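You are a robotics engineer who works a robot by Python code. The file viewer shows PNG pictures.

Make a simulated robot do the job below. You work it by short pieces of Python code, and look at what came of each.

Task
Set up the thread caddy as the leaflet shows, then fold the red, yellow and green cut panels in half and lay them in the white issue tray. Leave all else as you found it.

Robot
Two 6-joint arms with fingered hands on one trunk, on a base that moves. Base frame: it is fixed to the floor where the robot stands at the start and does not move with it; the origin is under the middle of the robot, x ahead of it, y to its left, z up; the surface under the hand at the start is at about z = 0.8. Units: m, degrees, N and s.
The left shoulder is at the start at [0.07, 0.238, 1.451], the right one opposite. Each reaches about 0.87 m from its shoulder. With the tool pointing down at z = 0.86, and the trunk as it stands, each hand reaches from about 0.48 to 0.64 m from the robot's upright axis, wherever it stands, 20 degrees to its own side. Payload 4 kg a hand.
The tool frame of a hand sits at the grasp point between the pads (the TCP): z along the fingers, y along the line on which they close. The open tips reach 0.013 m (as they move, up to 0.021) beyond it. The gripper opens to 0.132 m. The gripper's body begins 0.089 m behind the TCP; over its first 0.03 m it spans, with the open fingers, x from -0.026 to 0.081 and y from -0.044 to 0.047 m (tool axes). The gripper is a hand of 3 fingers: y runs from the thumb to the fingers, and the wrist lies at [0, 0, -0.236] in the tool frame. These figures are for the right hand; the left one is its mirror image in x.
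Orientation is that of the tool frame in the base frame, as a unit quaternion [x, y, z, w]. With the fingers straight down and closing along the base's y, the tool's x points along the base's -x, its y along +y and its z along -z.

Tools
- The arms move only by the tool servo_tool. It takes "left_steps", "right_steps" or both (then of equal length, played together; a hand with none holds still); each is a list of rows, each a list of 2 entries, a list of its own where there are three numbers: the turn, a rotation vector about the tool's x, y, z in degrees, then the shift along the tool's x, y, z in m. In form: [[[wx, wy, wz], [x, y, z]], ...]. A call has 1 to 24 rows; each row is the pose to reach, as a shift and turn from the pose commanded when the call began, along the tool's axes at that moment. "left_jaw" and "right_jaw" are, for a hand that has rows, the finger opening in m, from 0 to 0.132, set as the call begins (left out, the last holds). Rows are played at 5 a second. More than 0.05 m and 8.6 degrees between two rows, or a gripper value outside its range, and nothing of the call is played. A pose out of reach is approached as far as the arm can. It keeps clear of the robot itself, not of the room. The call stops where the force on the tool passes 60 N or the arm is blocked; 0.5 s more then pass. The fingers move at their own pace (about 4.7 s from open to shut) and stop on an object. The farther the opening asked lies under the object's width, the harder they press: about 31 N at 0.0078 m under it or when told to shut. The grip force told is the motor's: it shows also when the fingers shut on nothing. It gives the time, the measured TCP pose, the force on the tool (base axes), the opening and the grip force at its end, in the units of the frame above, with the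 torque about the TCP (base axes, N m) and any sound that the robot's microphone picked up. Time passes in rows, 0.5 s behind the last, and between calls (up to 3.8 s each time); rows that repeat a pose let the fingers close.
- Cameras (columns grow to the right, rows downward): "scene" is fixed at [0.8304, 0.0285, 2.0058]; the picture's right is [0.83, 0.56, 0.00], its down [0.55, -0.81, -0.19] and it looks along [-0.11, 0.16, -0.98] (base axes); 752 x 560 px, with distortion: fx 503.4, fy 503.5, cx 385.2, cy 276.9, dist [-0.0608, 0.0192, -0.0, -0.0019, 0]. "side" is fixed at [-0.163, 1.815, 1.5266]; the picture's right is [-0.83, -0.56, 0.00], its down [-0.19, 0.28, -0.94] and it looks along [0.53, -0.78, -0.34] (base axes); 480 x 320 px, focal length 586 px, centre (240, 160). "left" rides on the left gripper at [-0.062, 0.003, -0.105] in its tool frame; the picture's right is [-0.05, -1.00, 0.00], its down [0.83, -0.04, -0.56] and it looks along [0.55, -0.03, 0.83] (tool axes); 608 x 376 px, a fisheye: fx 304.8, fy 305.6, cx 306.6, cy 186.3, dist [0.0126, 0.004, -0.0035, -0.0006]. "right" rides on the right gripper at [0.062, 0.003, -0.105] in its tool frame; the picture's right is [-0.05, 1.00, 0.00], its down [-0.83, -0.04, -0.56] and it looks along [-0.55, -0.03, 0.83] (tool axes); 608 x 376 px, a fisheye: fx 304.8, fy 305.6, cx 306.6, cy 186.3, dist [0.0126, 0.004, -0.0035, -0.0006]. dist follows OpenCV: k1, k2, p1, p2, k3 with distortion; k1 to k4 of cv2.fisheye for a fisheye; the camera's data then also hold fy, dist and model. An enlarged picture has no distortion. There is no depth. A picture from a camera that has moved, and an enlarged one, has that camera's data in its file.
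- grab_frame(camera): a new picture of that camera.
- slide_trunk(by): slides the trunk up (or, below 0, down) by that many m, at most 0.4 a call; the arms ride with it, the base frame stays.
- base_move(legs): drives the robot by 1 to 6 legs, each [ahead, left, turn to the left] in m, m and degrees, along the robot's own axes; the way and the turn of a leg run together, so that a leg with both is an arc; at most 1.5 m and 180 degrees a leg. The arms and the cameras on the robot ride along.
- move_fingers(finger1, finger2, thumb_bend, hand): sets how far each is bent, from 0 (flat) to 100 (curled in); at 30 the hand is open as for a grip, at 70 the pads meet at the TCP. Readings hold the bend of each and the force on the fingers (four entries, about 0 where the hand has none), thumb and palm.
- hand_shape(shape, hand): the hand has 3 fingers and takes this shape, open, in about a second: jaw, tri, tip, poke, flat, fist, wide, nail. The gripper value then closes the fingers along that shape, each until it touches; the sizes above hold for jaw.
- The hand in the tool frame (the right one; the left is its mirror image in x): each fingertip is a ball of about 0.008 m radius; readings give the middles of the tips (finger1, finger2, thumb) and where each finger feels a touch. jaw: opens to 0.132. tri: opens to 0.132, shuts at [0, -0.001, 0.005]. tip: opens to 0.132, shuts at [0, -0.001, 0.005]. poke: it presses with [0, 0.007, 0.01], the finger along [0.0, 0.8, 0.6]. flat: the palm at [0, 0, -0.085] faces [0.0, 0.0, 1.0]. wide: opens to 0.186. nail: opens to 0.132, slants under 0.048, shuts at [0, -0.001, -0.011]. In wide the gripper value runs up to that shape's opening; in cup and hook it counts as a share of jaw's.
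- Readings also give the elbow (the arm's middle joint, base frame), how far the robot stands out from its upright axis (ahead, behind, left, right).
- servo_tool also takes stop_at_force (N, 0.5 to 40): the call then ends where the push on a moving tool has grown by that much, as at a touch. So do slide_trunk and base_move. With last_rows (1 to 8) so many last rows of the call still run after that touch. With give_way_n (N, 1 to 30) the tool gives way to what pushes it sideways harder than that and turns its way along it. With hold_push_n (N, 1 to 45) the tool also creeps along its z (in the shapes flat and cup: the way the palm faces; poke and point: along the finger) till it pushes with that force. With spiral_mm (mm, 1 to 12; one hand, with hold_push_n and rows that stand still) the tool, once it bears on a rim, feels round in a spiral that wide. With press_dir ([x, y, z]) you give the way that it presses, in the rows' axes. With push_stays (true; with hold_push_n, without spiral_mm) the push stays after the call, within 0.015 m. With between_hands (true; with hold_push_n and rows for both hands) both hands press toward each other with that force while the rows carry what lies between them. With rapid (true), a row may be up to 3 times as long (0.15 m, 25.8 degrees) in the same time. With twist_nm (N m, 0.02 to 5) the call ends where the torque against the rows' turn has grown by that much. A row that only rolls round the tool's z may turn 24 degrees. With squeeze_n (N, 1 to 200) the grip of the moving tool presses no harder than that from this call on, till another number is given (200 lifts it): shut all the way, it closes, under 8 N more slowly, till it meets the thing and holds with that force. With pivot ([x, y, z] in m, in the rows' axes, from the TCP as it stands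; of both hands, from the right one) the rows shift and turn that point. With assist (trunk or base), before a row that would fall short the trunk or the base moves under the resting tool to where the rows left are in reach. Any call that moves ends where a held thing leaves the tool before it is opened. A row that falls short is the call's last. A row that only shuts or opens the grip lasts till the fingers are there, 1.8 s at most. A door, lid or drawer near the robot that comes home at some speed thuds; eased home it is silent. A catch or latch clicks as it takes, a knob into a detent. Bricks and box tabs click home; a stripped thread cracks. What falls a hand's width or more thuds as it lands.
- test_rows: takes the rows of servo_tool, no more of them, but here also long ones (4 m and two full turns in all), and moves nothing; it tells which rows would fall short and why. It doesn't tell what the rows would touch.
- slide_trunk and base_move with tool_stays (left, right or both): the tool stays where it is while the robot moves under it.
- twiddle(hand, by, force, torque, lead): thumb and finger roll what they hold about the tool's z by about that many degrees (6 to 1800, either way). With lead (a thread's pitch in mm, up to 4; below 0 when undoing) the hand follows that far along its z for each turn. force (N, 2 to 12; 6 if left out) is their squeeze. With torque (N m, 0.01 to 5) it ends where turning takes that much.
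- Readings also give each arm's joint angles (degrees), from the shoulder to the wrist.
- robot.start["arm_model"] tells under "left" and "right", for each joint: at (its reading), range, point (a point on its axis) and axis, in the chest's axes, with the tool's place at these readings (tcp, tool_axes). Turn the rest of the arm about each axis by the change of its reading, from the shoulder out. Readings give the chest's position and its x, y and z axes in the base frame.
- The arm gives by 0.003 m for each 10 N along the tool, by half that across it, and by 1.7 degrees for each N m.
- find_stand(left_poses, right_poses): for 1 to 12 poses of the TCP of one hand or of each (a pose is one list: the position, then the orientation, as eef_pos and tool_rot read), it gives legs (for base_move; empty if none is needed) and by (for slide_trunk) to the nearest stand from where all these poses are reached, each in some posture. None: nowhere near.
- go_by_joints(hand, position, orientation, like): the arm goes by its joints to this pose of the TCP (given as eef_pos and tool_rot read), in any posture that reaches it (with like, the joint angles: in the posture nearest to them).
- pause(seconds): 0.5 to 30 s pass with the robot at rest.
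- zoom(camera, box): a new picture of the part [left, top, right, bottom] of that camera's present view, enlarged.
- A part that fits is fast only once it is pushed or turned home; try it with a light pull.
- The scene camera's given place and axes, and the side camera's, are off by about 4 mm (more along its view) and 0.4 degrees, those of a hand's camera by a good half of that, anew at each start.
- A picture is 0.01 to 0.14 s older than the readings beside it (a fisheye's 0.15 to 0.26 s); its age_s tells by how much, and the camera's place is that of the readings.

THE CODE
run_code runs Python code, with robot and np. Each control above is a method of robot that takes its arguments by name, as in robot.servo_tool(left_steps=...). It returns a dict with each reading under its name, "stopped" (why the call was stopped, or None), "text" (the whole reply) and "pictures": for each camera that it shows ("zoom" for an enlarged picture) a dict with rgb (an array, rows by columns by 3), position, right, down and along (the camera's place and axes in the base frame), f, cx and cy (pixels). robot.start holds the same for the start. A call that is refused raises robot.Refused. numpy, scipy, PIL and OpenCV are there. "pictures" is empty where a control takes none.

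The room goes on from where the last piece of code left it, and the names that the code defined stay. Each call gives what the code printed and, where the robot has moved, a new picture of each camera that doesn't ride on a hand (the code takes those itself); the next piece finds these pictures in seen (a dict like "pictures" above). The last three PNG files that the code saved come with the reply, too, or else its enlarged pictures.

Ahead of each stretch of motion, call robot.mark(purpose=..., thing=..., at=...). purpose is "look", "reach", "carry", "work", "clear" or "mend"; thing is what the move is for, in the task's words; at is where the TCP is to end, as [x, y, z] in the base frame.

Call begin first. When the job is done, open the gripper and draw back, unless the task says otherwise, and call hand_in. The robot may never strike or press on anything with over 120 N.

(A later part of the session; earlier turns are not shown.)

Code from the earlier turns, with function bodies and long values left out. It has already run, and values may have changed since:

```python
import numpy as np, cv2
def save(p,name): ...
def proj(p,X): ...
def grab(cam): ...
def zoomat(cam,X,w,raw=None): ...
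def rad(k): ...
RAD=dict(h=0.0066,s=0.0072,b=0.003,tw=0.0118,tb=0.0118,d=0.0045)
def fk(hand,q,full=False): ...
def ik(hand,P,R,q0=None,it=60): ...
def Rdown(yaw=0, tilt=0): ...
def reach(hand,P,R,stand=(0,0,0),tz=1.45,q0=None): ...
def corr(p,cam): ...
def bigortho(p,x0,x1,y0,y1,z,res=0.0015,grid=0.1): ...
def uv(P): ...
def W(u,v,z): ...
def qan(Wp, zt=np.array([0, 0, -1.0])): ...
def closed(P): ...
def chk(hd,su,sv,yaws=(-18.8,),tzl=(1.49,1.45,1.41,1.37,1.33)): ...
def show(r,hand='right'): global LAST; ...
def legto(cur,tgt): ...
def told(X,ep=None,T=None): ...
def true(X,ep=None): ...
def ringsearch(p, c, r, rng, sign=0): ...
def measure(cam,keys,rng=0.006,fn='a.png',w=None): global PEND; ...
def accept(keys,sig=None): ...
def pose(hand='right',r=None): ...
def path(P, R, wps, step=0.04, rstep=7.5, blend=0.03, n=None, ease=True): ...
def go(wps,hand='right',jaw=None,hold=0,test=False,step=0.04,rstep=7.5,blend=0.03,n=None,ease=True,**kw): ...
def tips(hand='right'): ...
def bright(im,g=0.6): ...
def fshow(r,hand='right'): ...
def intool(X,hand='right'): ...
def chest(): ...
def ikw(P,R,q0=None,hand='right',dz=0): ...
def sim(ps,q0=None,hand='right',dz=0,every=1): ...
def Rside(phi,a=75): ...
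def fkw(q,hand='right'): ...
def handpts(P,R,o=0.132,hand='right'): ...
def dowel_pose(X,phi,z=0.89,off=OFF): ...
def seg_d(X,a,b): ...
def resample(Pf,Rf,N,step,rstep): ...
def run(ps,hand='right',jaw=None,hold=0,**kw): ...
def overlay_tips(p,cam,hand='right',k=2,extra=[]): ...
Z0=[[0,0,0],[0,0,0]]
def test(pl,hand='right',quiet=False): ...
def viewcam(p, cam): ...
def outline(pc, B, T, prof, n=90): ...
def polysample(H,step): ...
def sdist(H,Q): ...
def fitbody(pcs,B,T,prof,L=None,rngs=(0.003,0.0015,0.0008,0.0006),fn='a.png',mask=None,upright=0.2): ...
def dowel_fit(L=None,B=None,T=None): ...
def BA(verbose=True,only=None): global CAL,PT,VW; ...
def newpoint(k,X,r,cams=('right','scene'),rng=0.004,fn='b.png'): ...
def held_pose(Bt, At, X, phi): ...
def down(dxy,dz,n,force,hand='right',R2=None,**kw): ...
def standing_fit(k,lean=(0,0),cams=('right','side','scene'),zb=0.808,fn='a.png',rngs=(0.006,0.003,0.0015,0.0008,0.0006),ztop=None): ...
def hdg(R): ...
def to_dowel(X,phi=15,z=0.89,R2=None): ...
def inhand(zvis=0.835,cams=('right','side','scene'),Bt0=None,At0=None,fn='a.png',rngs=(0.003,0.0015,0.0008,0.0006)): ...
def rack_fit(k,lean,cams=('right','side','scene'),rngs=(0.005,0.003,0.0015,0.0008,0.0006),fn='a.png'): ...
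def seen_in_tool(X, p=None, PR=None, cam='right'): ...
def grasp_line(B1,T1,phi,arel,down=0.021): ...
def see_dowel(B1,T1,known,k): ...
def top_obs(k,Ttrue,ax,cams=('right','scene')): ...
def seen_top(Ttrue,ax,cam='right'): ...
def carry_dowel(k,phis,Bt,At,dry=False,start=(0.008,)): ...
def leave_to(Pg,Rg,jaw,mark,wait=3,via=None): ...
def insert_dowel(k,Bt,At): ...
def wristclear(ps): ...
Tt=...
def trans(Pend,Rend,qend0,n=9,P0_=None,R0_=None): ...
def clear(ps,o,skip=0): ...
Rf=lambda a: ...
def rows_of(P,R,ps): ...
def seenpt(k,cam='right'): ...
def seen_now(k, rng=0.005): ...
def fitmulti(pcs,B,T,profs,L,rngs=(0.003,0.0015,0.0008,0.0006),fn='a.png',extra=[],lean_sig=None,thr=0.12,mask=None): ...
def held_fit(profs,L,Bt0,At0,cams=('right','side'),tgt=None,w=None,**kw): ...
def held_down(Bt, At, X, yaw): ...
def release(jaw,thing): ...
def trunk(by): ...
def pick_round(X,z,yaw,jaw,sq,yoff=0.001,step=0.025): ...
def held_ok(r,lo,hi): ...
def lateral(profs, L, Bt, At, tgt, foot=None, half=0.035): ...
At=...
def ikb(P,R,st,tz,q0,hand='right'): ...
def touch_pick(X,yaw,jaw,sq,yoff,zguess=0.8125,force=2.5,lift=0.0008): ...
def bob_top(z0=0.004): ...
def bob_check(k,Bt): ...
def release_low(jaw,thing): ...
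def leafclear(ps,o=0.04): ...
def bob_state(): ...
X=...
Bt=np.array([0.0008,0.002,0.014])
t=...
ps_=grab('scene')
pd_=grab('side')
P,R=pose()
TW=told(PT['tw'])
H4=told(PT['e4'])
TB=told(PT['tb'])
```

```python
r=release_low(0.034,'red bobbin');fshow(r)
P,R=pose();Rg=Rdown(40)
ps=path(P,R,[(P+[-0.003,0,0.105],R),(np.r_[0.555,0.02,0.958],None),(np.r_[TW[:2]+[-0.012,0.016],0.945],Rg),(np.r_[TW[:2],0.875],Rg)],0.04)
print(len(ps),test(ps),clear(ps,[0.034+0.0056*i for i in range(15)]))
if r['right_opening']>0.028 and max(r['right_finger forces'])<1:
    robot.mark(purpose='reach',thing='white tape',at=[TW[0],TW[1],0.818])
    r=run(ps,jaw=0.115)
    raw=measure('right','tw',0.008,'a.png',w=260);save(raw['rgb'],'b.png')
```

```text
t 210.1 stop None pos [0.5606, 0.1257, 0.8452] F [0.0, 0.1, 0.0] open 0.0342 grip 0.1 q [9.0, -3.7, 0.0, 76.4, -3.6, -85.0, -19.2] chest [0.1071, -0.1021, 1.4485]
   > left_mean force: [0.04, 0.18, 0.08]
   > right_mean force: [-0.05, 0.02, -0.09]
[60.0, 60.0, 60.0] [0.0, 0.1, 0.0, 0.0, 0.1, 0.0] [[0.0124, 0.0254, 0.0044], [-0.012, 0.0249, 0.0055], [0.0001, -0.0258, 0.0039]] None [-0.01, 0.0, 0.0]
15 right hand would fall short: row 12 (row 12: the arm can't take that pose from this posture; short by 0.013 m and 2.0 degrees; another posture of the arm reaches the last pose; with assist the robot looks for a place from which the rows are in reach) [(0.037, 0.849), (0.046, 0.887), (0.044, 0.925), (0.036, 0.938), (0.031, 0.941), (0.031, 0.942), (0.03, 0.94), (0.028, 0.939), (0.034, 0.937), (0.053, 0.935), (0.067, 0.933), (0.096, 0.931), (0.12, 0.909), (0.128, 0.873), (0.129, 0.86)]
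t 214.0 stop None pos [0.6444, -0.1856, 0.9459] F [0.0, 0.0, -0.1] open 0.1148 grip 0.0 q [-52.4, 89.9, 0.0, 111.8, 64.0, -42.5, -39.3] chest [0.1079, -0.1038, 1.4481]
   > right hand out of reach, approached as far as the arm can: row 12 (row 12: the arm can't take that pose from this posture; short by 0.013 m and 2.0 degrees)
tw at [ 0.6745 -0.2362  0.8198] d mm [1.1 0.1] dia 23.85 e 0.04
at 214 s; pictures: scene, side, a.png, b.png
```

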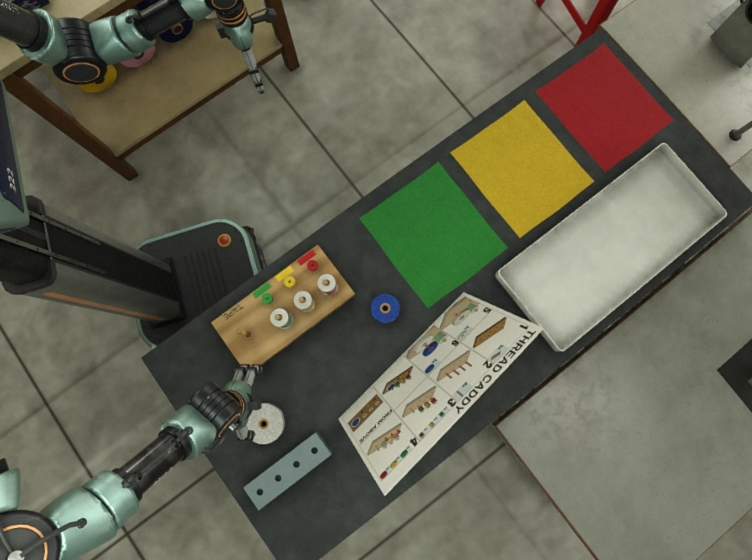

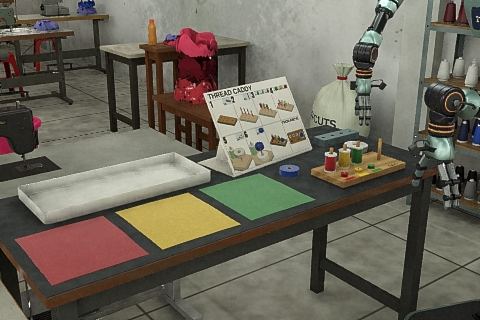

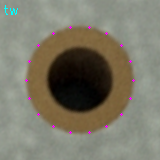

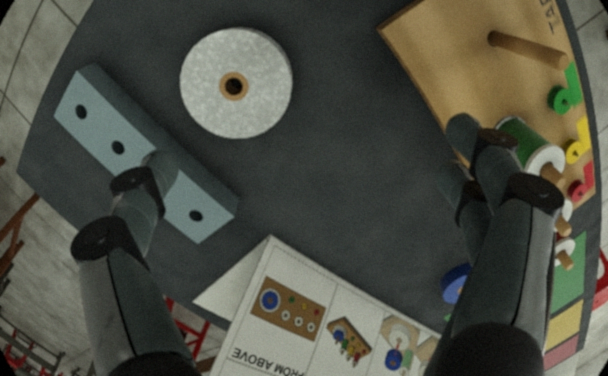

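```python
P,R=pose();print(hdg(R));Rg=Rdown(40)
TW=np.array([0.674,-0.2363,0.8198]);T=np.r_[TW[:2],0.818]-Rg[:,1]*0.0
ps=path(P,R,[(np.r_[TW[:2]+[-0.003,0.004],0.868],Rg),(T,Rg)],0.03,blend=0.02)
print(len(ps),test(ps));q=sim(ps)
for p_,r_ in ps: print(np.round(p_,3),np.round(uv(true(p_)),3))
H=told(PT['e4']);d=(TW-H)[:2];d/=np.linalg.norm(d)
pc=path(T,Rg,[(T+[0,0,0.04],Rg),(np.r_[H[:2]+d*0.075,0.944],Rg),(np.r_[H[:2],0.944],Rg)],0.035)
sim(pc,q);print([round(float(np.linalg.norm(p_[:2]-H[:2])),3) for p_,r_ in pc])
```

```text
[0.957 0.29  0.   ]
7 every row is in reach
0 [ 0.648 -0.192  0.936] [-43.  76. 109.  61. -54. -50.] m 23 
1 [ 0.655 -0.204  0.915] [-40.  68. 105.  58. -57. -59.] m 26 
2 [ 0.662 -0.216  0.895] [-37.  63. 100.  57. -58. -66.] m 29 
3 [ 0.668 -0.228  0.875] [-35.  58.  95.  56. -58. -74.] m 31 
4 [ 0.672 -0.234  0.851] [-31.  53.  89.  53. -59. -80.] m 35 
5 [ 0.673 -0.236  0.827] [-27.  48.  83.  50. -59. -84.] m 39 
6 [ 0.674 -0.236  0.818] [-26.  46.  81.  50. -59. -86.] m 40 
[ 0.648 -0.192  0.936] [0.265 0.187]
[ 0.655 -0.204  0.915] [0.275 0.177]
[ 0.662 -0.216  0.895] [0.286 0.168]
[ 0.668 -0.228  0.875] [0.296 0.16 ]
[ 0.672 -0.234  0.851] [0.301 0.155]
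[ 0.673 -0.236  0.827] [0.303 0.154]
[ 0.674 -0.236  0.818] [0.304 0.153]
0 [ 0.674 -0.236  0.835] [-28.  50.  85.  52. -59. -83.] m 38 
1 [ 0.665 -0.227  0.866] [-33.  56.  93.  54. -59. -75.] m 33 
2 [ 0.645 -0.207  0.884] [-36.  58. 101.  52. -61. -68.] m 30 
3 [ 0.624 -0.187  0.903] [-37.  59. 108.  50. -64. -62.] m 29 
4 [ 0.604 -0.166  0.922] [-37.  58. 114.  47. -68. -57.] m 29 
5 [ 0.583 -0.145  0.938] [-35.  55. 119.  44. -75. -55.] m 25 
6 [ 0.559 -0.121  0.944] [-31.  45. 122.  37. -84. -57.] m 22 
7 [ 0.535 -0.097  0.944] [-28.  32. 124.  28. -92. -61.] m 20 
8 [ 0.526 -0.088  0.944] [-27.  28. 125.  25. -95. -63.] m 19 
[0.209, 0.197, 0.168, 0.139, 0.11, 0.08, 0.046, 0.012, 0.0]
at 214 s; pictures: scene, side
```

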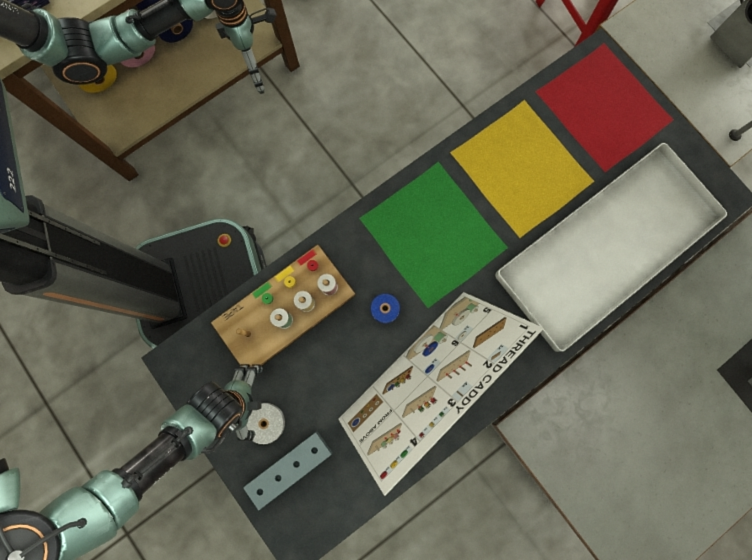

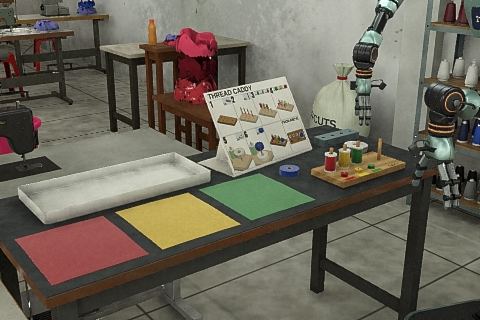

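```python
robot.mark(purpose='reach',thing='white tape',at=list(T))
r=run(ps);fshow(r)
if r['stopped'] is None and np.linalg.norm(pose()[0]-T)<0.004:
    r=robot.servo_tool(right_steps=[Z0],right_jaw=0,squeeze_n=12);show(r);fshow(r)
raw=grab('right');save(raw['rgb'],'b.png')
```

```text
t 215.9 stop None pos [0.6734, -0.2372, 0.8191] F [0.0, 0.1, 0.1] open 0.1148 grip 0.0 q [-26.3, 46.6, 0.0, 82.1, 49.7, -58.6, -85.5] chest [0.1078, -0.1038, 1.4485]
[35.0, 35.0, 35.0] [0.1, 0.0, 0.1, 0.0, 0.0, 0.0] [[0.012, 0.067, 0.0051], [-0.0116, 0.0651, 0.0049], [-0.0008, -0.0653, 0.0044]] None [-0.02, 0.0, 0.0]
t 218.2 stop None pos [0.6737, -0.2377, 0.8191] F [0.0, 0.1, 0.1] open 0.0764 grip 12.0 q [-26.4, 46.7, 0.0, 82.1, 49.6, -58.5, -85.4] chest [0.1077, -0.104, 1.4485]
   > left_mean force: [0.08, 0.26, 0.05]
   > right_mean force: [-0.03, 0.11, 0.08]
[47.0, 48.0, 47.0] [5.7, 6.3, 0.1, 0.1, 12.1, 0.0] [[0.012, 0.0459, 0.005], [-0.0124, 0.0452, 0.005], [0.0001, -0.0499, 0.0038]] [[0.0115, 0.0395, 0.005], [-0.0119, 0.0389, 0.0048], [0.0002, -0.0445, 0.0035]] [-0.02, -0.01, 0.0]
at 218 s; pictures: scene, side, b.png
```

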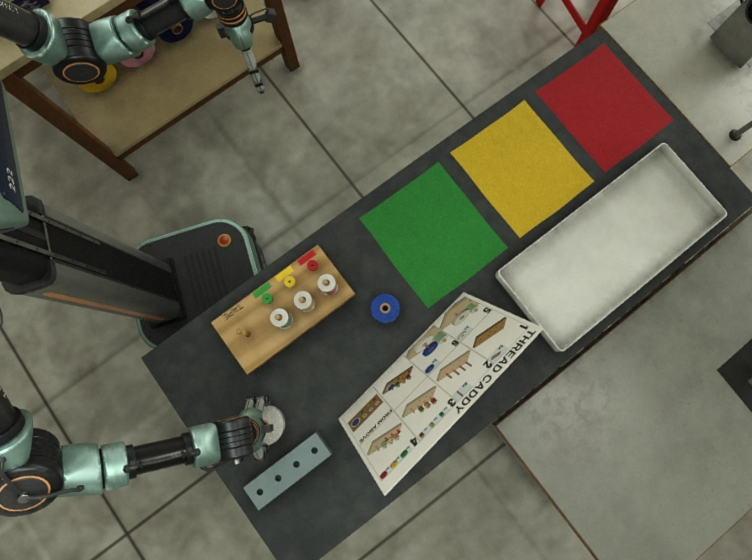

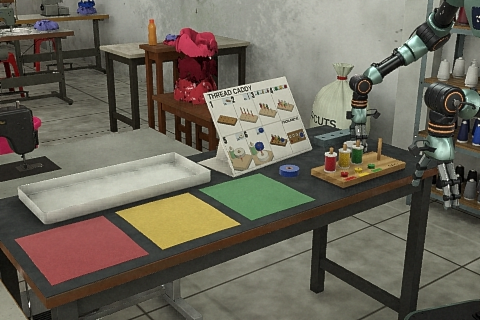

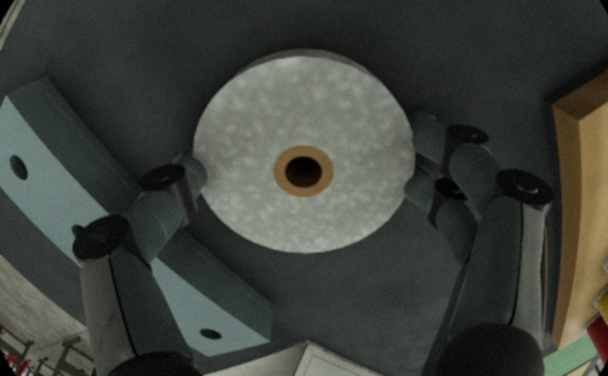

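```python
raw=measure('right','tw',0.006,'a.png',w=260)
Xs=seenpt('tw') if False else None
raw=measure('scene','e4',0.004,'b.png',w=50)
T4=standing_fit('h4',cams=('side','scene'),fn='c.png')
print(told(T4))
```

```text
tw at [ 0.677  -0.2388  0.8198] d mm [ 3.6 -2.5] dia 23.99 e 0.04
e4 at [ 0.5261 -0.0832  0.9098] d mm [0.  0.1] dia 8.98 e 0.03
inliers 127 of 131; inliers 44 of 53; 
h4 foot-hole [-0.3947  0.1841 -0.0011] top [ 0.526  -0.0833  0.9097] top-hole [-0.4818  0.466  80.3082] lean [-0.0621  0.2011]
[ 0.526  -0.0881  0.9097]
at 218 s; pictures: a.png, b.png, c.png
```

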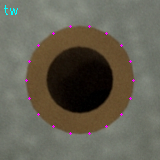

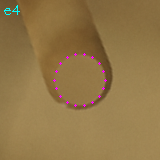

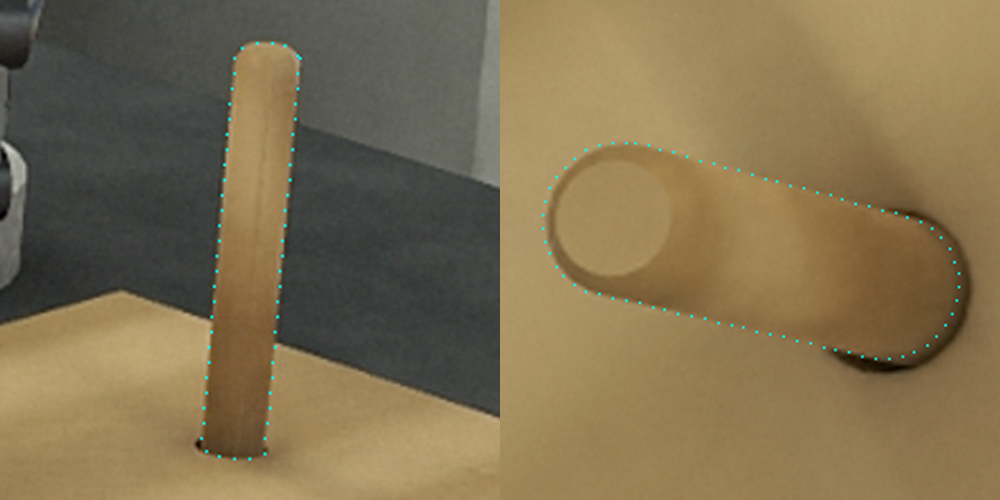

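```python
P,R=pose();X=seenpt('tw');Tt=intool(X);Bt=intool(X-[0,0,0.0198]);At=Tt-Bt;print(X,Tt,Bt,At)
H=told(PT['e4']);d=(P-H)[:2];d/=np.linalg.norm(d)
Pt,Rt=held_down(Bt,At,H+[0,0,0.009],40);print(Pt)
pc=path(P,R,[(P+[0,0,0.04],R),(np.r_[Pt[:2]+d*0.075,0.945],Rt),(np.r_[Pt[:2]+d*0.01,0.943],Rt),(Pt,Rt)],0.033)
t=test(pc);print(len(pc),t)
if 'every row' in t:
    robot.mark(purpose='carry',thing='white tape',at=list(Pt-[0,0,0.089]))
    r=run(pc);fshow(r)
    raw=grab('right');save(raw['rgb'],'b.png')
    z1=zoomat('side',PT['e4']+[0,0,0.005],60);save(z1['rgb'],'c.png')
```

```text
Traceback (most recent call last):
  File "code103", line 1, in <module>
    P,R=pose();X=seenpt('tw');Tt=intool(X);Bt=intool(X-[0,0,0.0198]);At=Tt-Bt;print(X,Tt,Bt,At)
                 ~~~~~~^^^^^^
  File "code67", line 12, in seenpt
    c,p,X=PEND[k];u,v=proj(p,X);return onz(corr(p,cam),u,v,PT[k][2])
          ~~~~^^^
KeyError: 'tw'
at 218 s; pictures: none, as the robot has not moved
```

```python
raw=measure('right','tw',0.006,'a.png',w=260)
P,R=pose();X=seenpt('tw');Tt=intool(X);Bt=intool(X-[0,0,0.0198]);At=Tt-Bt;print(X,Tt,Bt,At)
H=told(PT['e4']);d=(P-H)[:2];d/=np.linalg.norm(d)
Pt,Rt=held_down(Bt,At,H+[0,0,0.009],40);print(Pt)
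pc=path(P,R,[(P+[0,0,0.04],R),(np.r_[Pt[:2]+d*0.075,0.945],Rt),(np.r_[Pt[:2]+d*0.01,0.943],Rt),(Pt,Rt)],0.033)
t=test(pc);print(len(pc),t)
if 'every row' in t:
    robot.mark(purpose='carry',thing='white tape',at=list(Pt-[0,0,0.089]))
    r=run(pc);fshow(r)
    raw=grab('right');save(raw['rgb'],'b.png')
    z1=zoomat('side',PT['e4']+[0,0,0.005],60);save(z1['rgb'],'c.png')
```

```text
tw at [ 0.6771 -0.2388  0.8198] d mm [ 3.7 -2.5] dia 24.01 e 0.04
[ 0.6771 -0.2388  0.8198] [-0.0019 -0.003  -0.0007] [-0.0019 -0.0029  0.0191] [ 0.0001 -0.0001 -0.0198]
[ 0.5227 -0.0871  0.9379]
10 every row is in reach
t 220.6 stop None pos [0.5218, -0.0872, 0.9393] F [0.1, 0.1, -0.5] open 0.076 grip 12.0 q [-27.2, 26.5, 0.0, 124.6, 23.2, -94.6, -64.1] chest [0.1072, -0.1034, 1.4486]
[47.0, 48.0, 47.0] [5.7, 6.7, 0.0, 0.1, 12.5, 0.0] [[0.012, 0.0459, 0.005], [-0.0124, 0.0452, 0.005], [0.0001, -0.0499, 0.0038]] [[0.0112, 0.0399, 0.0047], [-0.0107, 0.0394, 0.0048], [0.001, -0.0444, 0.0034]] [0.0, 0.02, 0.01]
at 221 s; pictures: scene, side, a.png, b.png, c.png
```

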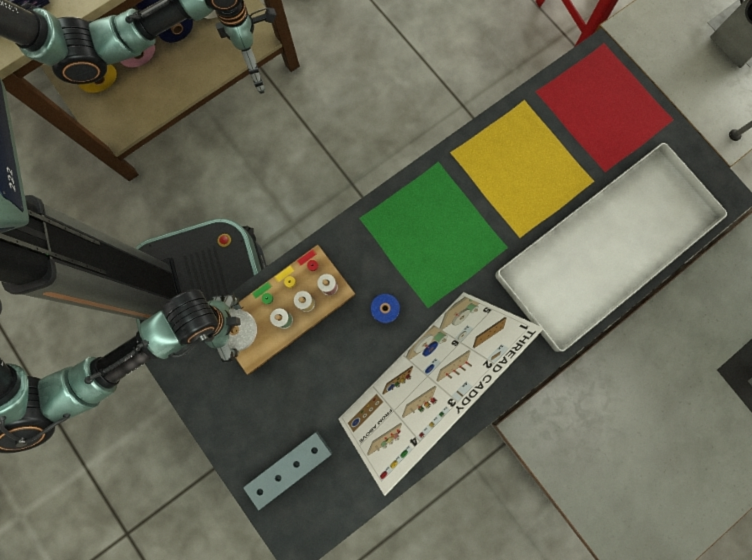

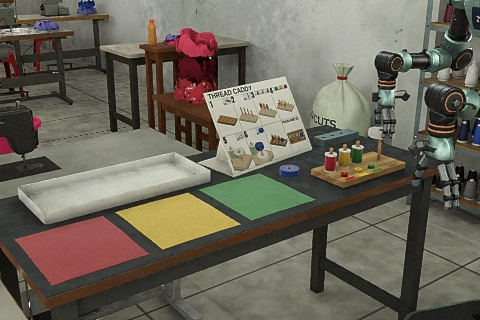

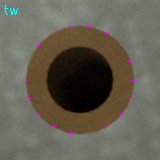

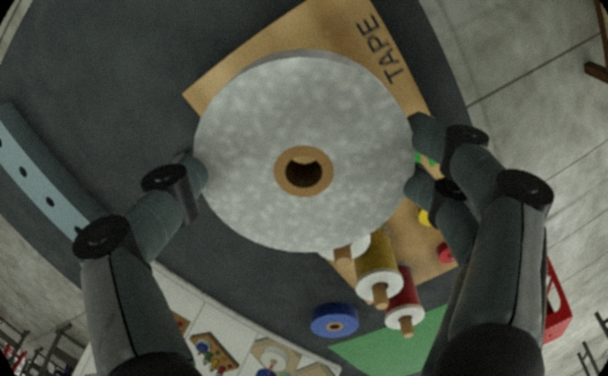

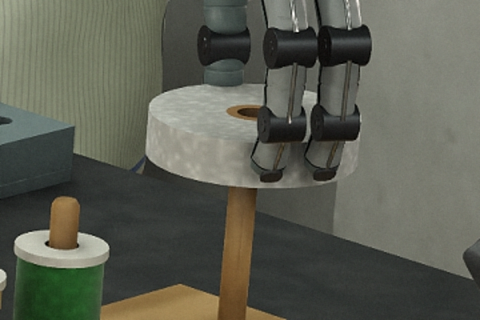

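```python
P,R=pose();Tw=P+R@Tt;Bw=P+R@Bt;print('pred top',Tw,'underside-target mm',(Bw-told(PT['e4']))*1000)
PT['tq']=true(Tw);RAD['tq']=0.012
raw=measure('right','tq',0.006,'a.png',w=260)
ims=[]
for cam,w in (('scene',70),('side',70)):
    p=zoomat(cam,PT['tq'],w);pc=corr(p,cam);im=p['rgb'].copy()
    for rr,dz in((0.045,0),(0.045,-0.02),(0.012,0)):
        for a in np.arange(0,6.283,0.15):
            u,v=proj(pc,PT['tq']+[rr*np.cos(a),rr*np.sin(a),dz]);cv2.circle(im,(int(round(u)),int(round(v))),1,(0,255,255),-1)
    u,v=proj(pc,PT['e4']);cv2.circle(im,(int(round(u)),int(round(v))),2,(255,0,0),-1)
    ims.append(im);print(im.shape)
save(ims[0],'b.png');save(ims[1],'c.png')
```

```text
pred top [ 0.5252 -0.0883  0.94  ] underside-target mm [-0.8878 -0.1752 10.4441]
tq at [ 0.5251 -0.0882  0.94  ] d mm [-0.1  0.1] dia 23.92 e 0.04
(561, 752, 3)
(320, 480, 3)
at 221 s; pictures: a.png, b.png, c.png
```

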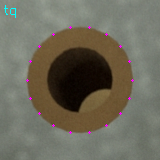

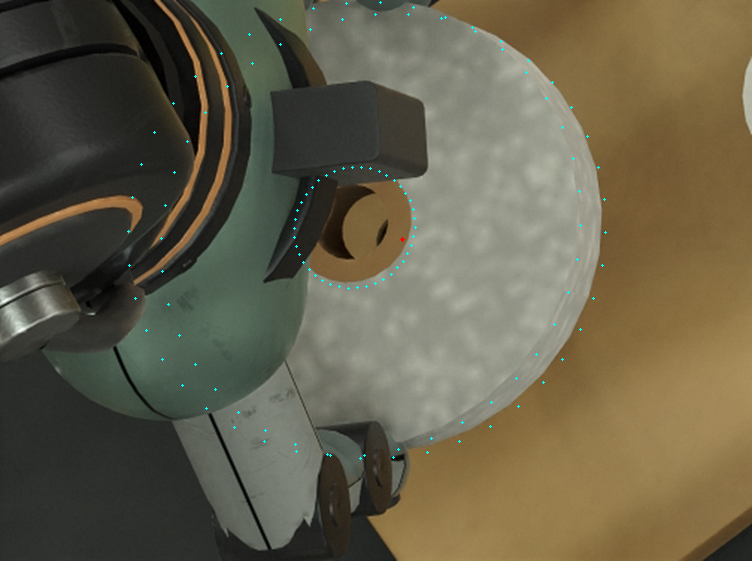

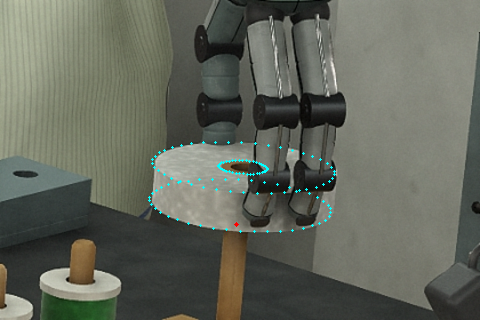

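```python
robot.mark(purpose='carry',thing='white tape',at=list(P+[0.0008,0,-0.091]))
r=down([0.0007,0.0003],0.094,18,4)
z1=zoomat('side',PT['e4']-[0,0,0.04],70);save(z1['rgb'],'c.png')
```

```text
t 225.1 stop stopped in row 18 (right hand): the force on the tool changed by as much as was asked; the commanded pose now lies on the row's line, as far along as the tool got pos [0.5225, -0.0858, 0.8487] F [-0.1, 0.0, 0.0] open 0.0752 grip 11.8 q [-24.9, 16.9, 0.0, 107.6, 15.3, -82.2, -73.7] chest [0.107, -0.1033, 1.4485]
[47.0, 48.0, 47.0] [5.7, 6.9, 0.1, 0.0, 12.6, 0.0] [[0.0124, 0.045, 0.0054], [-0.0124, 0.0452, 0.005], [0.0001, -0.0499, 0.0038]] [[0.0121, 0.0403, 0.004], [-0.0111, 0.0392, 0.0056], [0.0001, -0.0439, 0.0034]] [0.01, -0.04, -0.01]
went [  0.7   1.4 -90.6]
at 225 s; pictures: scene, side, c.png
```

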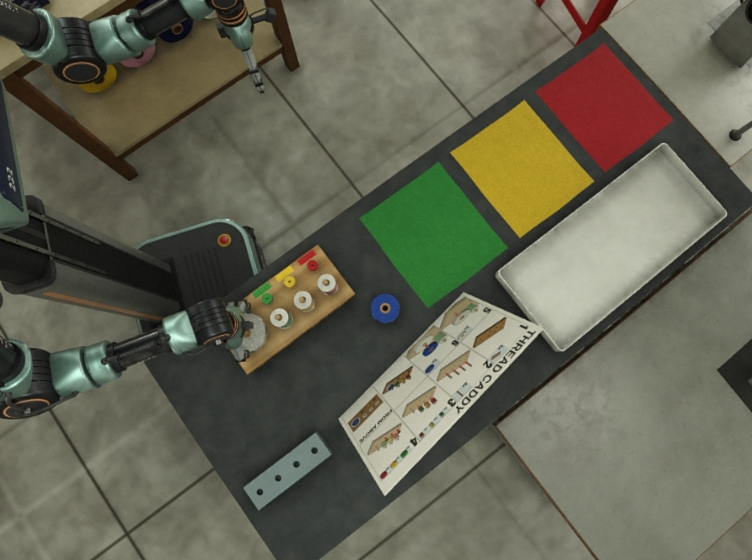

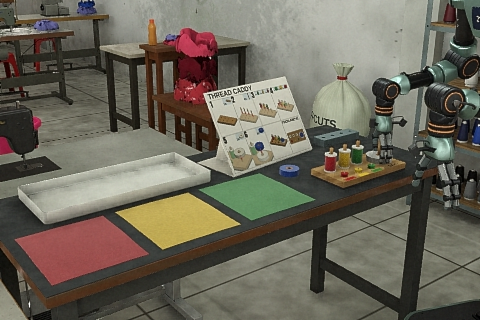

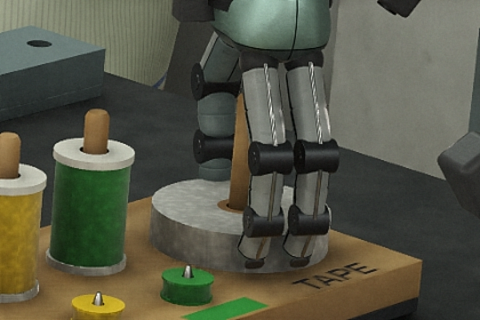

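```python
P,R=pose();TB=told(PT['tb']);Rg=Rdown(40)
ps=path(P,R,[(P+[0,0,0.10],R),(np.r_[TB[:2],0.946],Rg)],0.04,blend=0.02)
print(len(ps),test(ps));q=sim(ps,every=2);print(clear(ps,0.095));print(leafclear(ps,0.09))
for dz in (0,-0.03,-0.06): sim([(np.r_[TB[:2],0.819],Rg)],q,dz=dz-0.06)
```

```text
12 every row is in reach
0 [ 0.522 -0.086  0.868] [-25.  18. 111.  16. -85. -72.] m 30 
2 [ 0.526 -0.082  0.944] [-25.  26. 124.  23. -96. -65.] m 19 
4 [ 0.581 -0.03   0.948] [ -10.   22.  113.   22. -101.  -70.] m 14 
6 [0.637 0.023 0.947] [   4.   18.   98.   18. -102.  -76.] m 13 
8 [0.693 0.076 0.947] [ 18.  15.  80.  14. -99. -82.] m 16 
10 [0.749 0.129 0.946] [ 35.  13.  54.  10. -90. -86.] m 25 
11 [0.759 0.139 0.946] [ 39.  12.  48.   9. -88. -87.] m 27 
[(0.057, 0.853), (0.057, 0.891), (0.058, 0.928), (0.053, 0.933), (0.044, 0.933), (0.024, 0.932), (0.025, 0.932), (0.023, 0.932), (0.022, 0.932), (0.053, 0.931), (0.09, 0.931), (0.103, 0.931)]
[0.237, 0.249, 0.262, 0.244, 0.228, 0.217, 0.211, 0.212, 0.214, 0.221, 0.233, 0.238]
0 [0.759 0.139 0.819] [ 50.  11.  15.   7. -66. -90.] m 13 
0 [0.759 0.139 0.819] [ 42.  11.  36.   9. -79. -88.] m 34 
0 [0.759 0.139 0.819] [ 40.  12.  46.   9. -86. -87.] m 29
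at 225 s; pictures: scene, side
```

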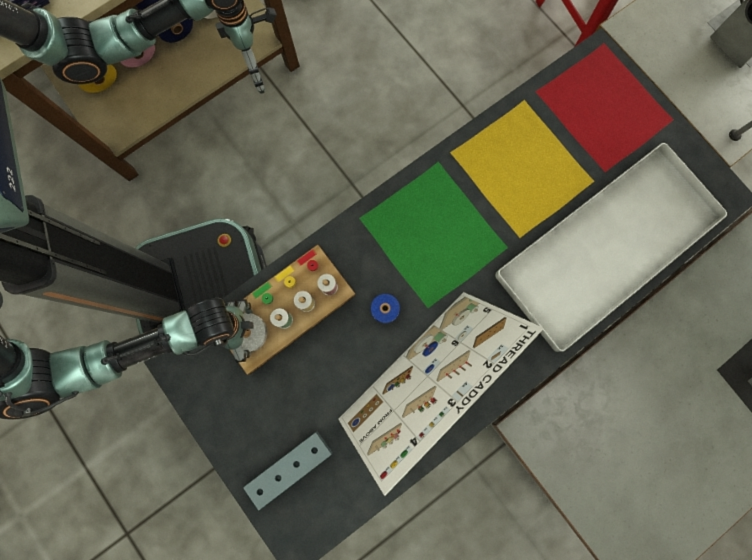

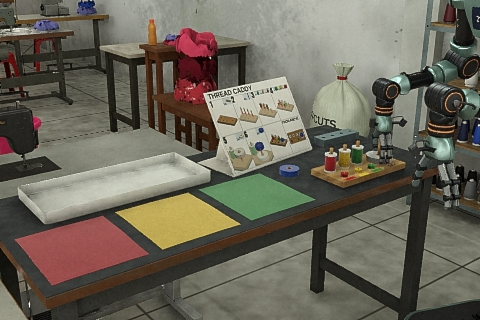

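```python
r=release(0.096,'white tape');fshow(r)
P,R=pose()
ps=path(P,R,[(P+[0,0,0.102],R),(np.r_[TB[:2]+[0.0005,0],0.947],Rg)],0.04,blend=0.02)
t=test(ps);print(t)
if 'every row' in t and r['right_opening']>0.088 and max(r['right_finger forces'])<1:
    robot.mark(purpose='reach',thing='blue tape',at=[TB[0],TB[1],0.819])
    r=run(ps)
    raw=measure('right','tb',0.008,'a.png',w=200);save(raw['rgb'],'b.png')
```

```text
t 227.0 stop None pos [0.523, -0.0868, 0.8479] F [-0.2, 0.1, 0.1] open 0.092 grip 0.1 q [-24.9, 17.1, 0.0, 107.4, 15.4, -82.0, -73.7] chest [0.1069, -0.1034, 1.4485]
   > left_mean force: [0.24, 0.12, 0.18]
   > right_mean force: [-0.01, 0.09, 0.12]
[41.0, 41.0, 43.0] [0.0, 0.0, 0.0, 0.0, 0.0, 0.1] [[0.0118, 0.0558, 0.0057], [-0.0119, 0.0562, 0.0054], [0.001, -0.0581, 0.0039]] None [-0.02, -0.02, 0.0]
every row is in reach
t 229.9 stop None pos [0.7589, 0.1393, 0.9477] F [-0.1, -0.2, 0.0] open 0.0923 grip 0.1 q [37.9, 12.5, 0.0, 50.5, 10.0, -89.0, -87.0] chest [0.1082, -0.1019, 1.4485]
tb at [0.7609 0.1394 0.8197] d mm [1.8 0.8] dia 24.33 e 0.04
at 230 s; pictures: scene, side, a.png, b.png
```

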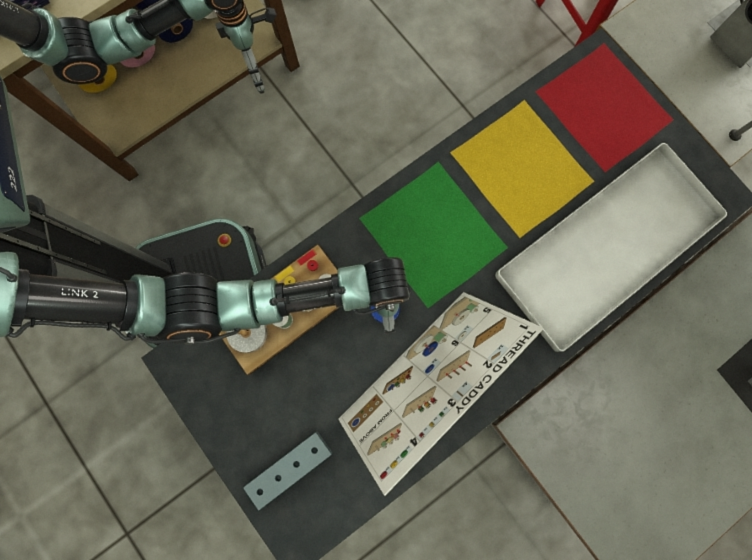

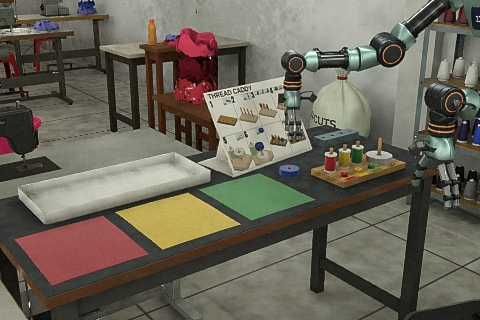

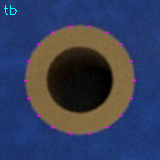

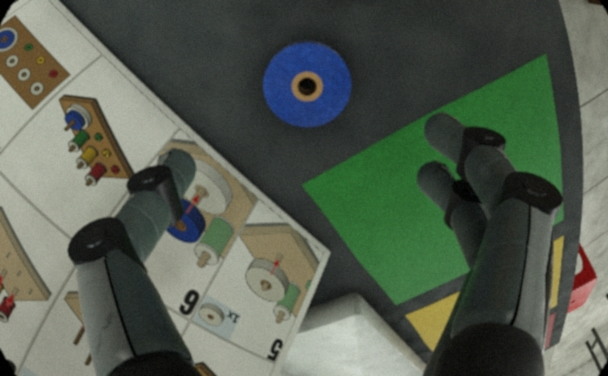

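```python
robot.mark(purpose='reach',thing='blue tape',at=[0.759,0.139,0.819])
r=trunk(-0.128);fshow(r)
if r['stopped'] is None and abs(pose()[0][2]-0.8195)<0.003:
    r=robot.servo_tool(right_steps=[Z0],right_jaw=0,squeeze_n=12);show(r);fshow(r)
    raw=measure('right','tb',0.006,'a.png',w=260);save(raw['rgb'],'b.png')
    P,R=pose();X=seenpt('tb');Tt=intool(X);Bt=intool(X-[0,0,0.0197]);At=Tt-Bt;print(X,Tt,Bt,At)
```

```text
t 232.0 stop None pos [0.7585, 0.1393, 0.82] F [-0.2, 0.0, 0.0] open 0.0923 grip 0.0 q [37.8, 12.5, 0.0, 50.8, 9.9, -89.1, -86.9] chest [0.1078, -0.1023, 1.3202]
[41.0, 41.0, 43.0] [0.0, 0.0, 0.0, 0.0, 0.1, 0.0] [[0.0118, 0.0558, 0.0057], [-0.0119, 0.0562, 0.0054], [0.001, -0.0581, 0.0039]] None [0.0, -0.02, 0.0]
t 234.2 stop None pos [0.7586, 0.1395, 0.8194] F [-0.1, -0.1, 0.1] open 0.0578 grip 11.7 q [37.9, 12.4, 0.0, 50.6, 9.9, -89.0, -86.9] chest [0.108, -0.1022, 1.3202]
   > left_mean force: [0.12, 0.21, 0.22]
   > right_mean force: [-0.17, 0.04, 0.14]
[53.0, 54.0, 51.0] [5.5, 5.3, 0.0, 0.0, 10.8, 0.0] [[0.0119, 0.0349, 0.0054], [-0.0125, 0.035, 0.0049], [-0.0006, -0.0402, 0.0039]] [[0.0111, 0.0293, 0.0044], [-0.0104, 0.029, 0.0048], [-0.0001, -0.0343, 0.0042]] [0.0, -0.02, 0.0]
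tb at [0.7611 0.1374 0.8197] d mm [ 2.  -1.3] dia 24.21 e 0.04
[0.7611 0.1374 0.8197] [-0.0005 -0.0032 -0.0003] [-0.0005 -0.0033  0.0194] [-0.      0.     -0.0197]
at 234 s; pictures: scene, side, a.png, b.png
```

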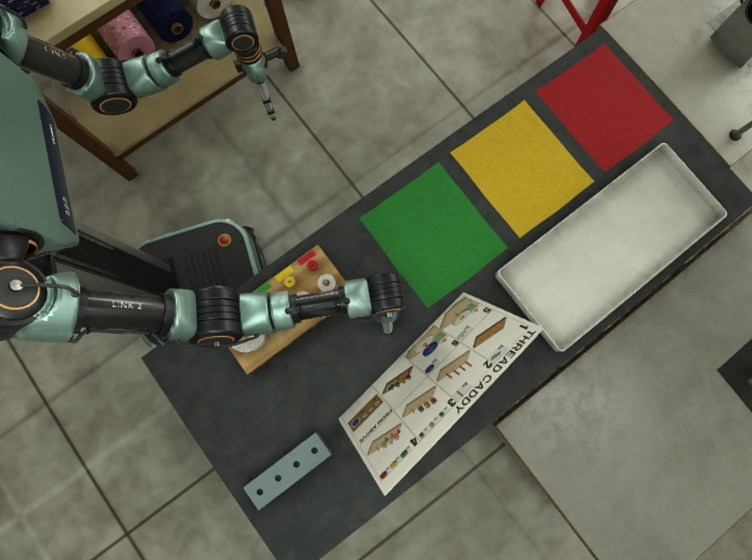

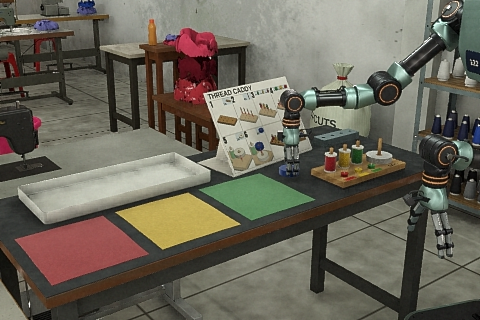

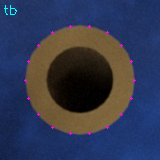

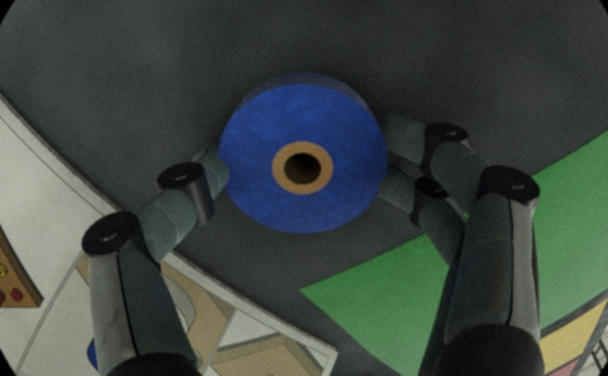

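```python
H=told(PT['e4']);Pt,Rt=held_down(Bt,At,H+[0,0,0.009],40)
robot.mark(purpose='carry',thing='blue tape',at=list(Pt-[0,0,0.069]))
r=trunk(0.13);fshow(r)
raw=measure('scene','e4',0.004,'b.png',w=50);c,p,X=PEND['e4']
E4=seenpt('e4','scene');print(E4,told(E4))
if held_ok(r,0.05,0.065) and np.linalg.norm(E4-PT['e4'])<0.003:
    PT['e4']=E4;H=told(E4);Pt,Rt=held_down(Bt,At,H+[0,0,0.008],40)
    P,R=pose();d=(P-Pt)[:2];d/=np.linalg.norm(d)
    pc=path(P,R,[(np.r_[Pt[:2]+d*0.03,0.947],Rt),(Pt,Rt)],0.037)
    t=test(pc);print(len(pc),t)
    if 'every row' in t:
        r=run(pc);fshow(r)
        P,R=pose();Tw=P+R@Tt;Bw=P+R@Bt;print('pred top',Tw,'underside-target mm',(Bw-told(PT['e4']))*1000)
        PT['tq']=true(Tw);raw=measure('right','tq',0.006,'a.png',w=260)
        z1=zoomat('side',PT['e4']+[0,0,0.0],70);save(z1['rgb'],'c.png')
```

```text
t 236.4 stop None pos [0.7585, 0.1395, 0.9488] F [0.1, 0.2, -0.4] open 0.0578 grip 11.8 q [37.8, 12.5, 0.0, 50.6, 10.0, -88.9, -87.0] chest [0.1083, -0.1018, 1.4505]
[53.0, 54.0, 51.0] [5.6, 5.4, 0.0, 0.0, 11.1, 0.0] [[0.0119, 0.0349, 0.0054], [-0.0125, 0.0346, 0.0047], [-0.0006, -0.0402, 0.0039]] [[0.0109, 0.0297, 0.005], [-0.0102, 0.0297, 0.0045], [-0.0001, -0.035, 0.0039]] [-0.03, 0.02, 0.0]
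e4 at [ 0.5232 -0.081   0.9098] d mm [-2.8  2.3] dia 9.15 e 0.17
[ 0.5232 -0.0811  0.9098] [ 0.5233 -0.0859  0.9098]
at 236 s; pictures: scene, side, b.png
```

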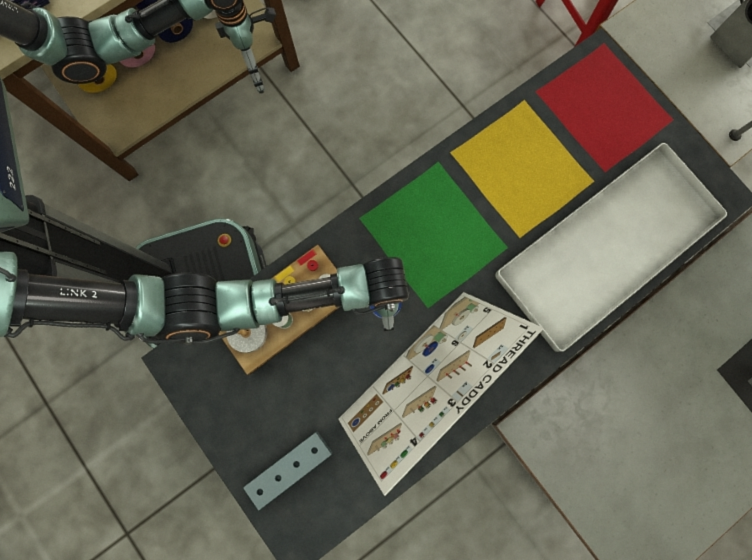

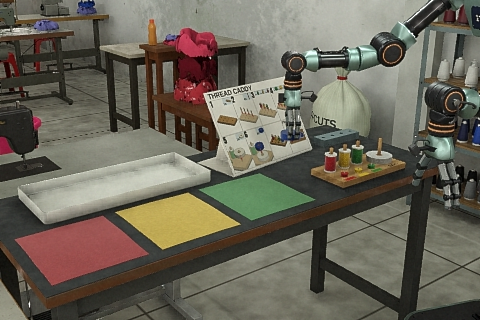

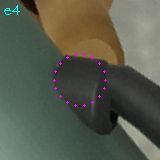

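```python
p=zoomat('side',PT['e4']-[0,0,0.03],60);pc=corr(p,'side');im=p['rgb'].copy()
ax=PT['e4']-PT['h4']
for t in np.linspace(0.3,1,20):
    c=PT['h4']+ax*t
    for s in(-1,1):
        u,v=proj(pc,c+s*0.006*np.array(pc['right']));cv2.circle(im,(int(round(u)),int(round(v))),1,(0,255,255),-1)
save(cv2.resize(im,None,fx=2,fy=2),'c.png')
p=zoomat('scene',PT['e4']-[0,0,0.03],60);pc=corr(p,'scene');im=p['rgb'].copy()
for z,rr in((0.9098,0.0045),(0.9083,0.006),(0.8494,0.006)):
    c=PT['h4']+ax*(z-0.8294)/0.0804
    for a in np.arange(0,6.283,0.3):
        u,v=proj(pc,c+[rr*np.cos(a),rr*np.sin(a),0]);cv2.circle(im,(int(round(u)),int(round(v))),1,(0,255,255),-1)
save(im,'b.png')
```

```text
at 236 s; pictures: c.png, b.png
```

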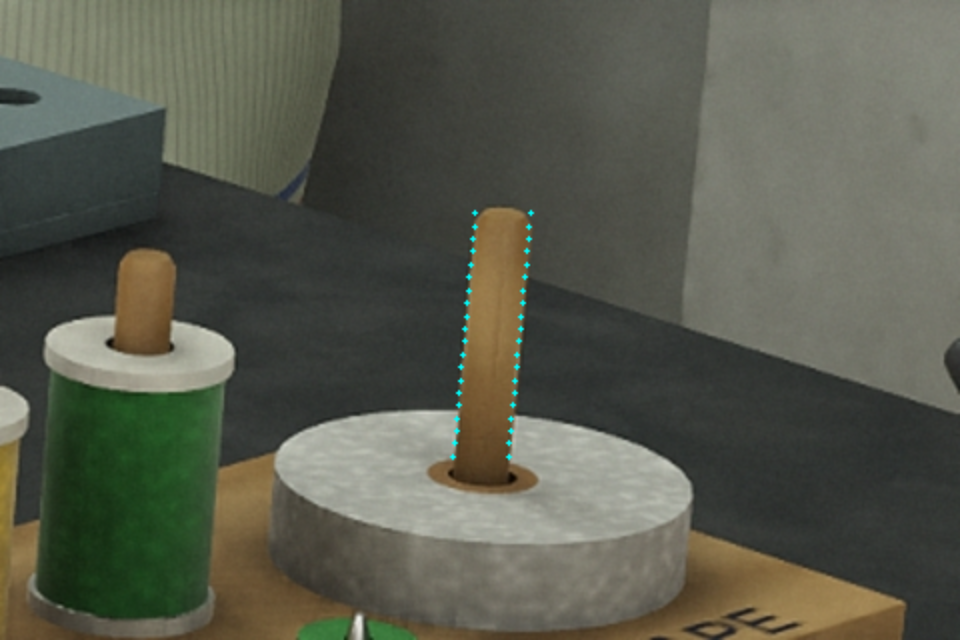

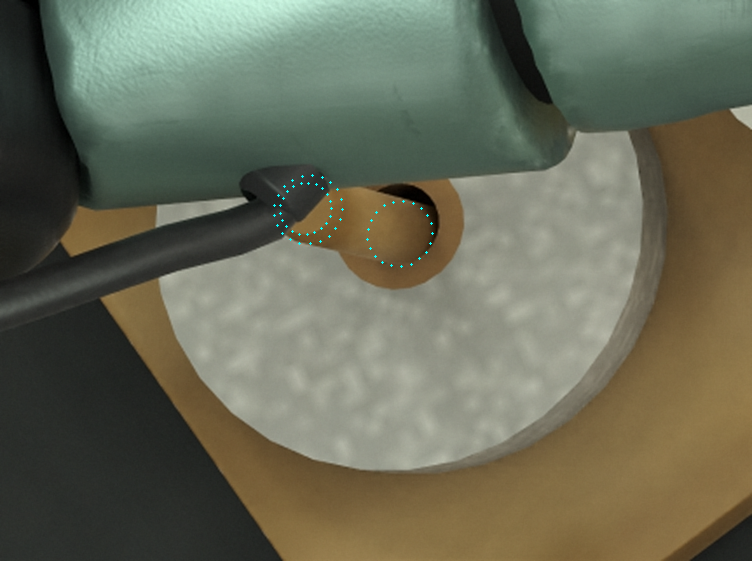

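```python
H=told(PT['e4'])+[0.0005,-0.0008,0];Pt,Rt=held_down(Bt,At,H+[0,0,0.008],40)
P,R=pose();d=(P-Pt)[:2];d/=np.linalg.norm(d)
pc=path(P,R,[(np.r_[Pt[:2]+d*0.03,0.947],Rt),(Pt,Rt)],0.037)
t=test(pc);print(len(pc),t)
if 'every row' in t:
    r=run(pc);fshow(r)
    P,R=pose();Tw=P+R@Tt;Bw=P+R@Bt;print('pred top',Tw,'underside-target mm',(Bw-H)*1000)
    PT['tq']=true(Tw);raw=measure('right','tq',0.006,'a.png',w=260)
    for cam,w,fn in (('scene',60,'b.png'),('side',70,'c.png')):
        p=zoomat(cam,PT['tq'],w);pc=corr(p,cam);im=p['rgb'].copy()
        for rr,dz in((0.034,0),(0.034,-0.02),(0.012,0)):
            for a in np.arange(0,6.283,0.15):
                u,v=proj(pc,PT['tq']+[rr*np.cos(a),rr*np.sin(a),dz]);cv2.circle(im,(int(round(u)),int(round(v))),1,(0,255,255),-1)
        save(im,fn)
```

```text
11 every row is in reach
t 239.1 stop None pos [0.524, -0.0877, 0.9376] F [-0.1, 0.2, -0.5] open 0.0578 grip 11.9 q [-27.5, 27.1, 0.0, 123.9, 23.9, -93.1, -64.3] chest [0.1071, -0.1035, 1.4505]
[53.0, 54.0, 51.0] [5.8, 5.3, 0.0, 0.1, 11.1, 0.0] [[0.0119, 0.0349, 0.0054], [-0.0125, 0.0346, 0.0047], [-0.0006, -0.0402, 0.0039]] [[0.0102, 0.0302, 0.0051], [-0.0113, 0.0297, 0.0053], [-0.0001, -0.0336, 0.0033]] [-0.02, -0.01, 0.0]
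pred top [ 0.5265 -0.0898  0.9379] underside-target mm [-0.0365 -0.8464  8.4074]
tq at [ 0.5266 -0.0897  0.9379] d mm [0.1 0.1] dia 24.18 e 0.04
at 239 s; pictures: scene, side, a.png, b.png, c.png
```

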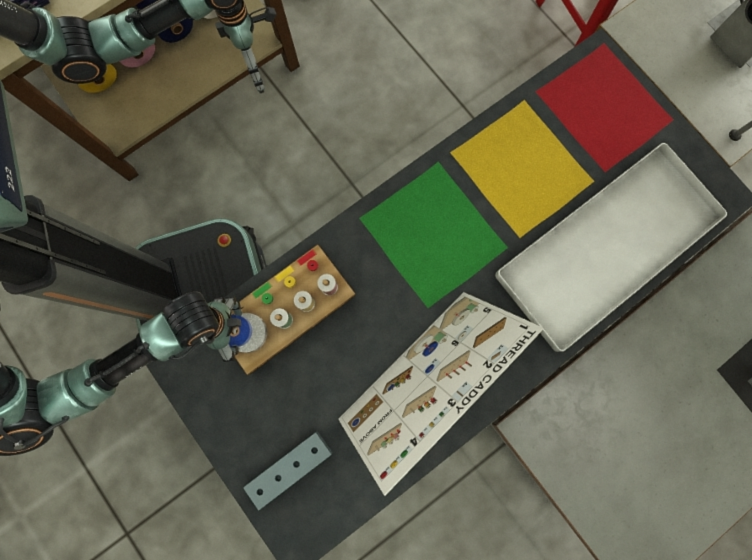

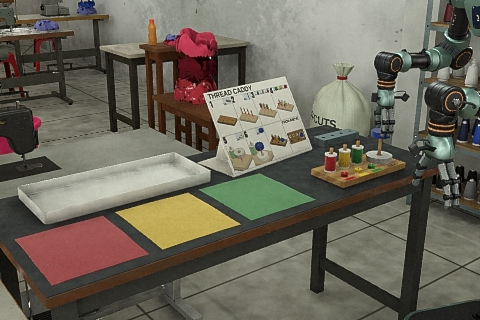

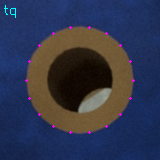

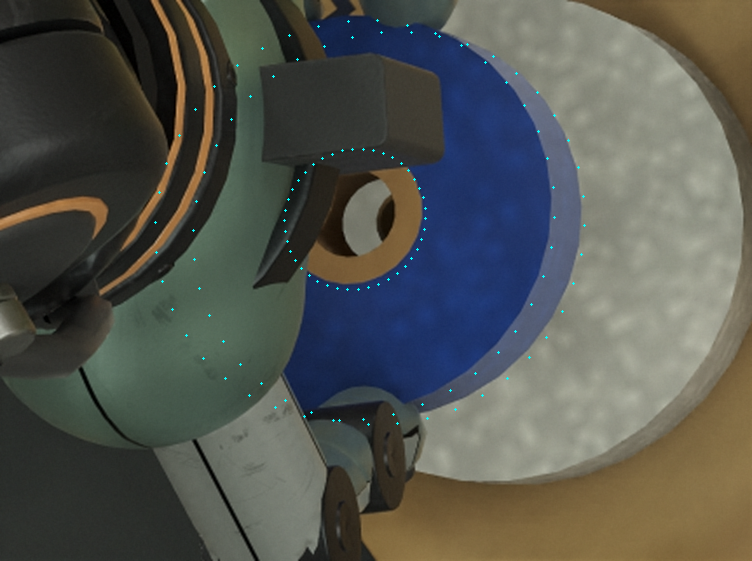

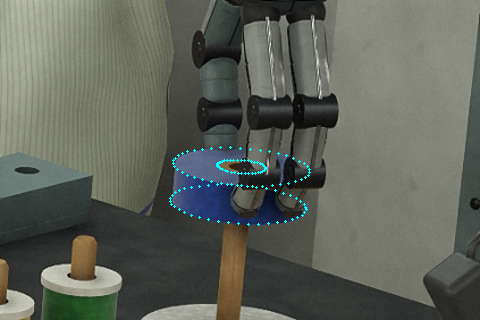

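```python
robot.mark(purpose='carry',thing='blue tape',at=list(P+[0,0,-0.069]))
r=down([0,0],0.072,14,4)
z1=zoomat('side',PT['e4']-[0,0,0.04],70);save(z1['rgb'],'c.png')
```

```text
t 242.7 stop stopped in row 14 (right hand): the force on the tool changed by as much as was asked; the commanded pose now lies on the row's line, as far along as the tool got pos [0.5233, -0.0874, 0.8691] F [-0.3, -0.6, 1.4] open 0.0574 grip 11.7 q [-26.0, 19.2, 0.0, 111.4, 17.4, -84.2, -72.1] chest [0.1071, -0.1035, 1.4505]
[53.0, 54.0, 51.0] [5.6, 6.7, 0.0, 0.1, 12.5, 0.0] [[0.0119, 0.0361, 0.0051], [-0.0125, 0.0346, 0.0047], [-0.0006, -0.0402, 0.0039]] [[0.011, 0.0296, 0.0046], [-0.0118, 0.0287, 0.0051], [0.0, -0.0344, 0.0037]] [0.03, 0.05, 0.01]
went [ -0.7   0.3 -68.5]
at 243 s; pictures: scene, side, c.png
```

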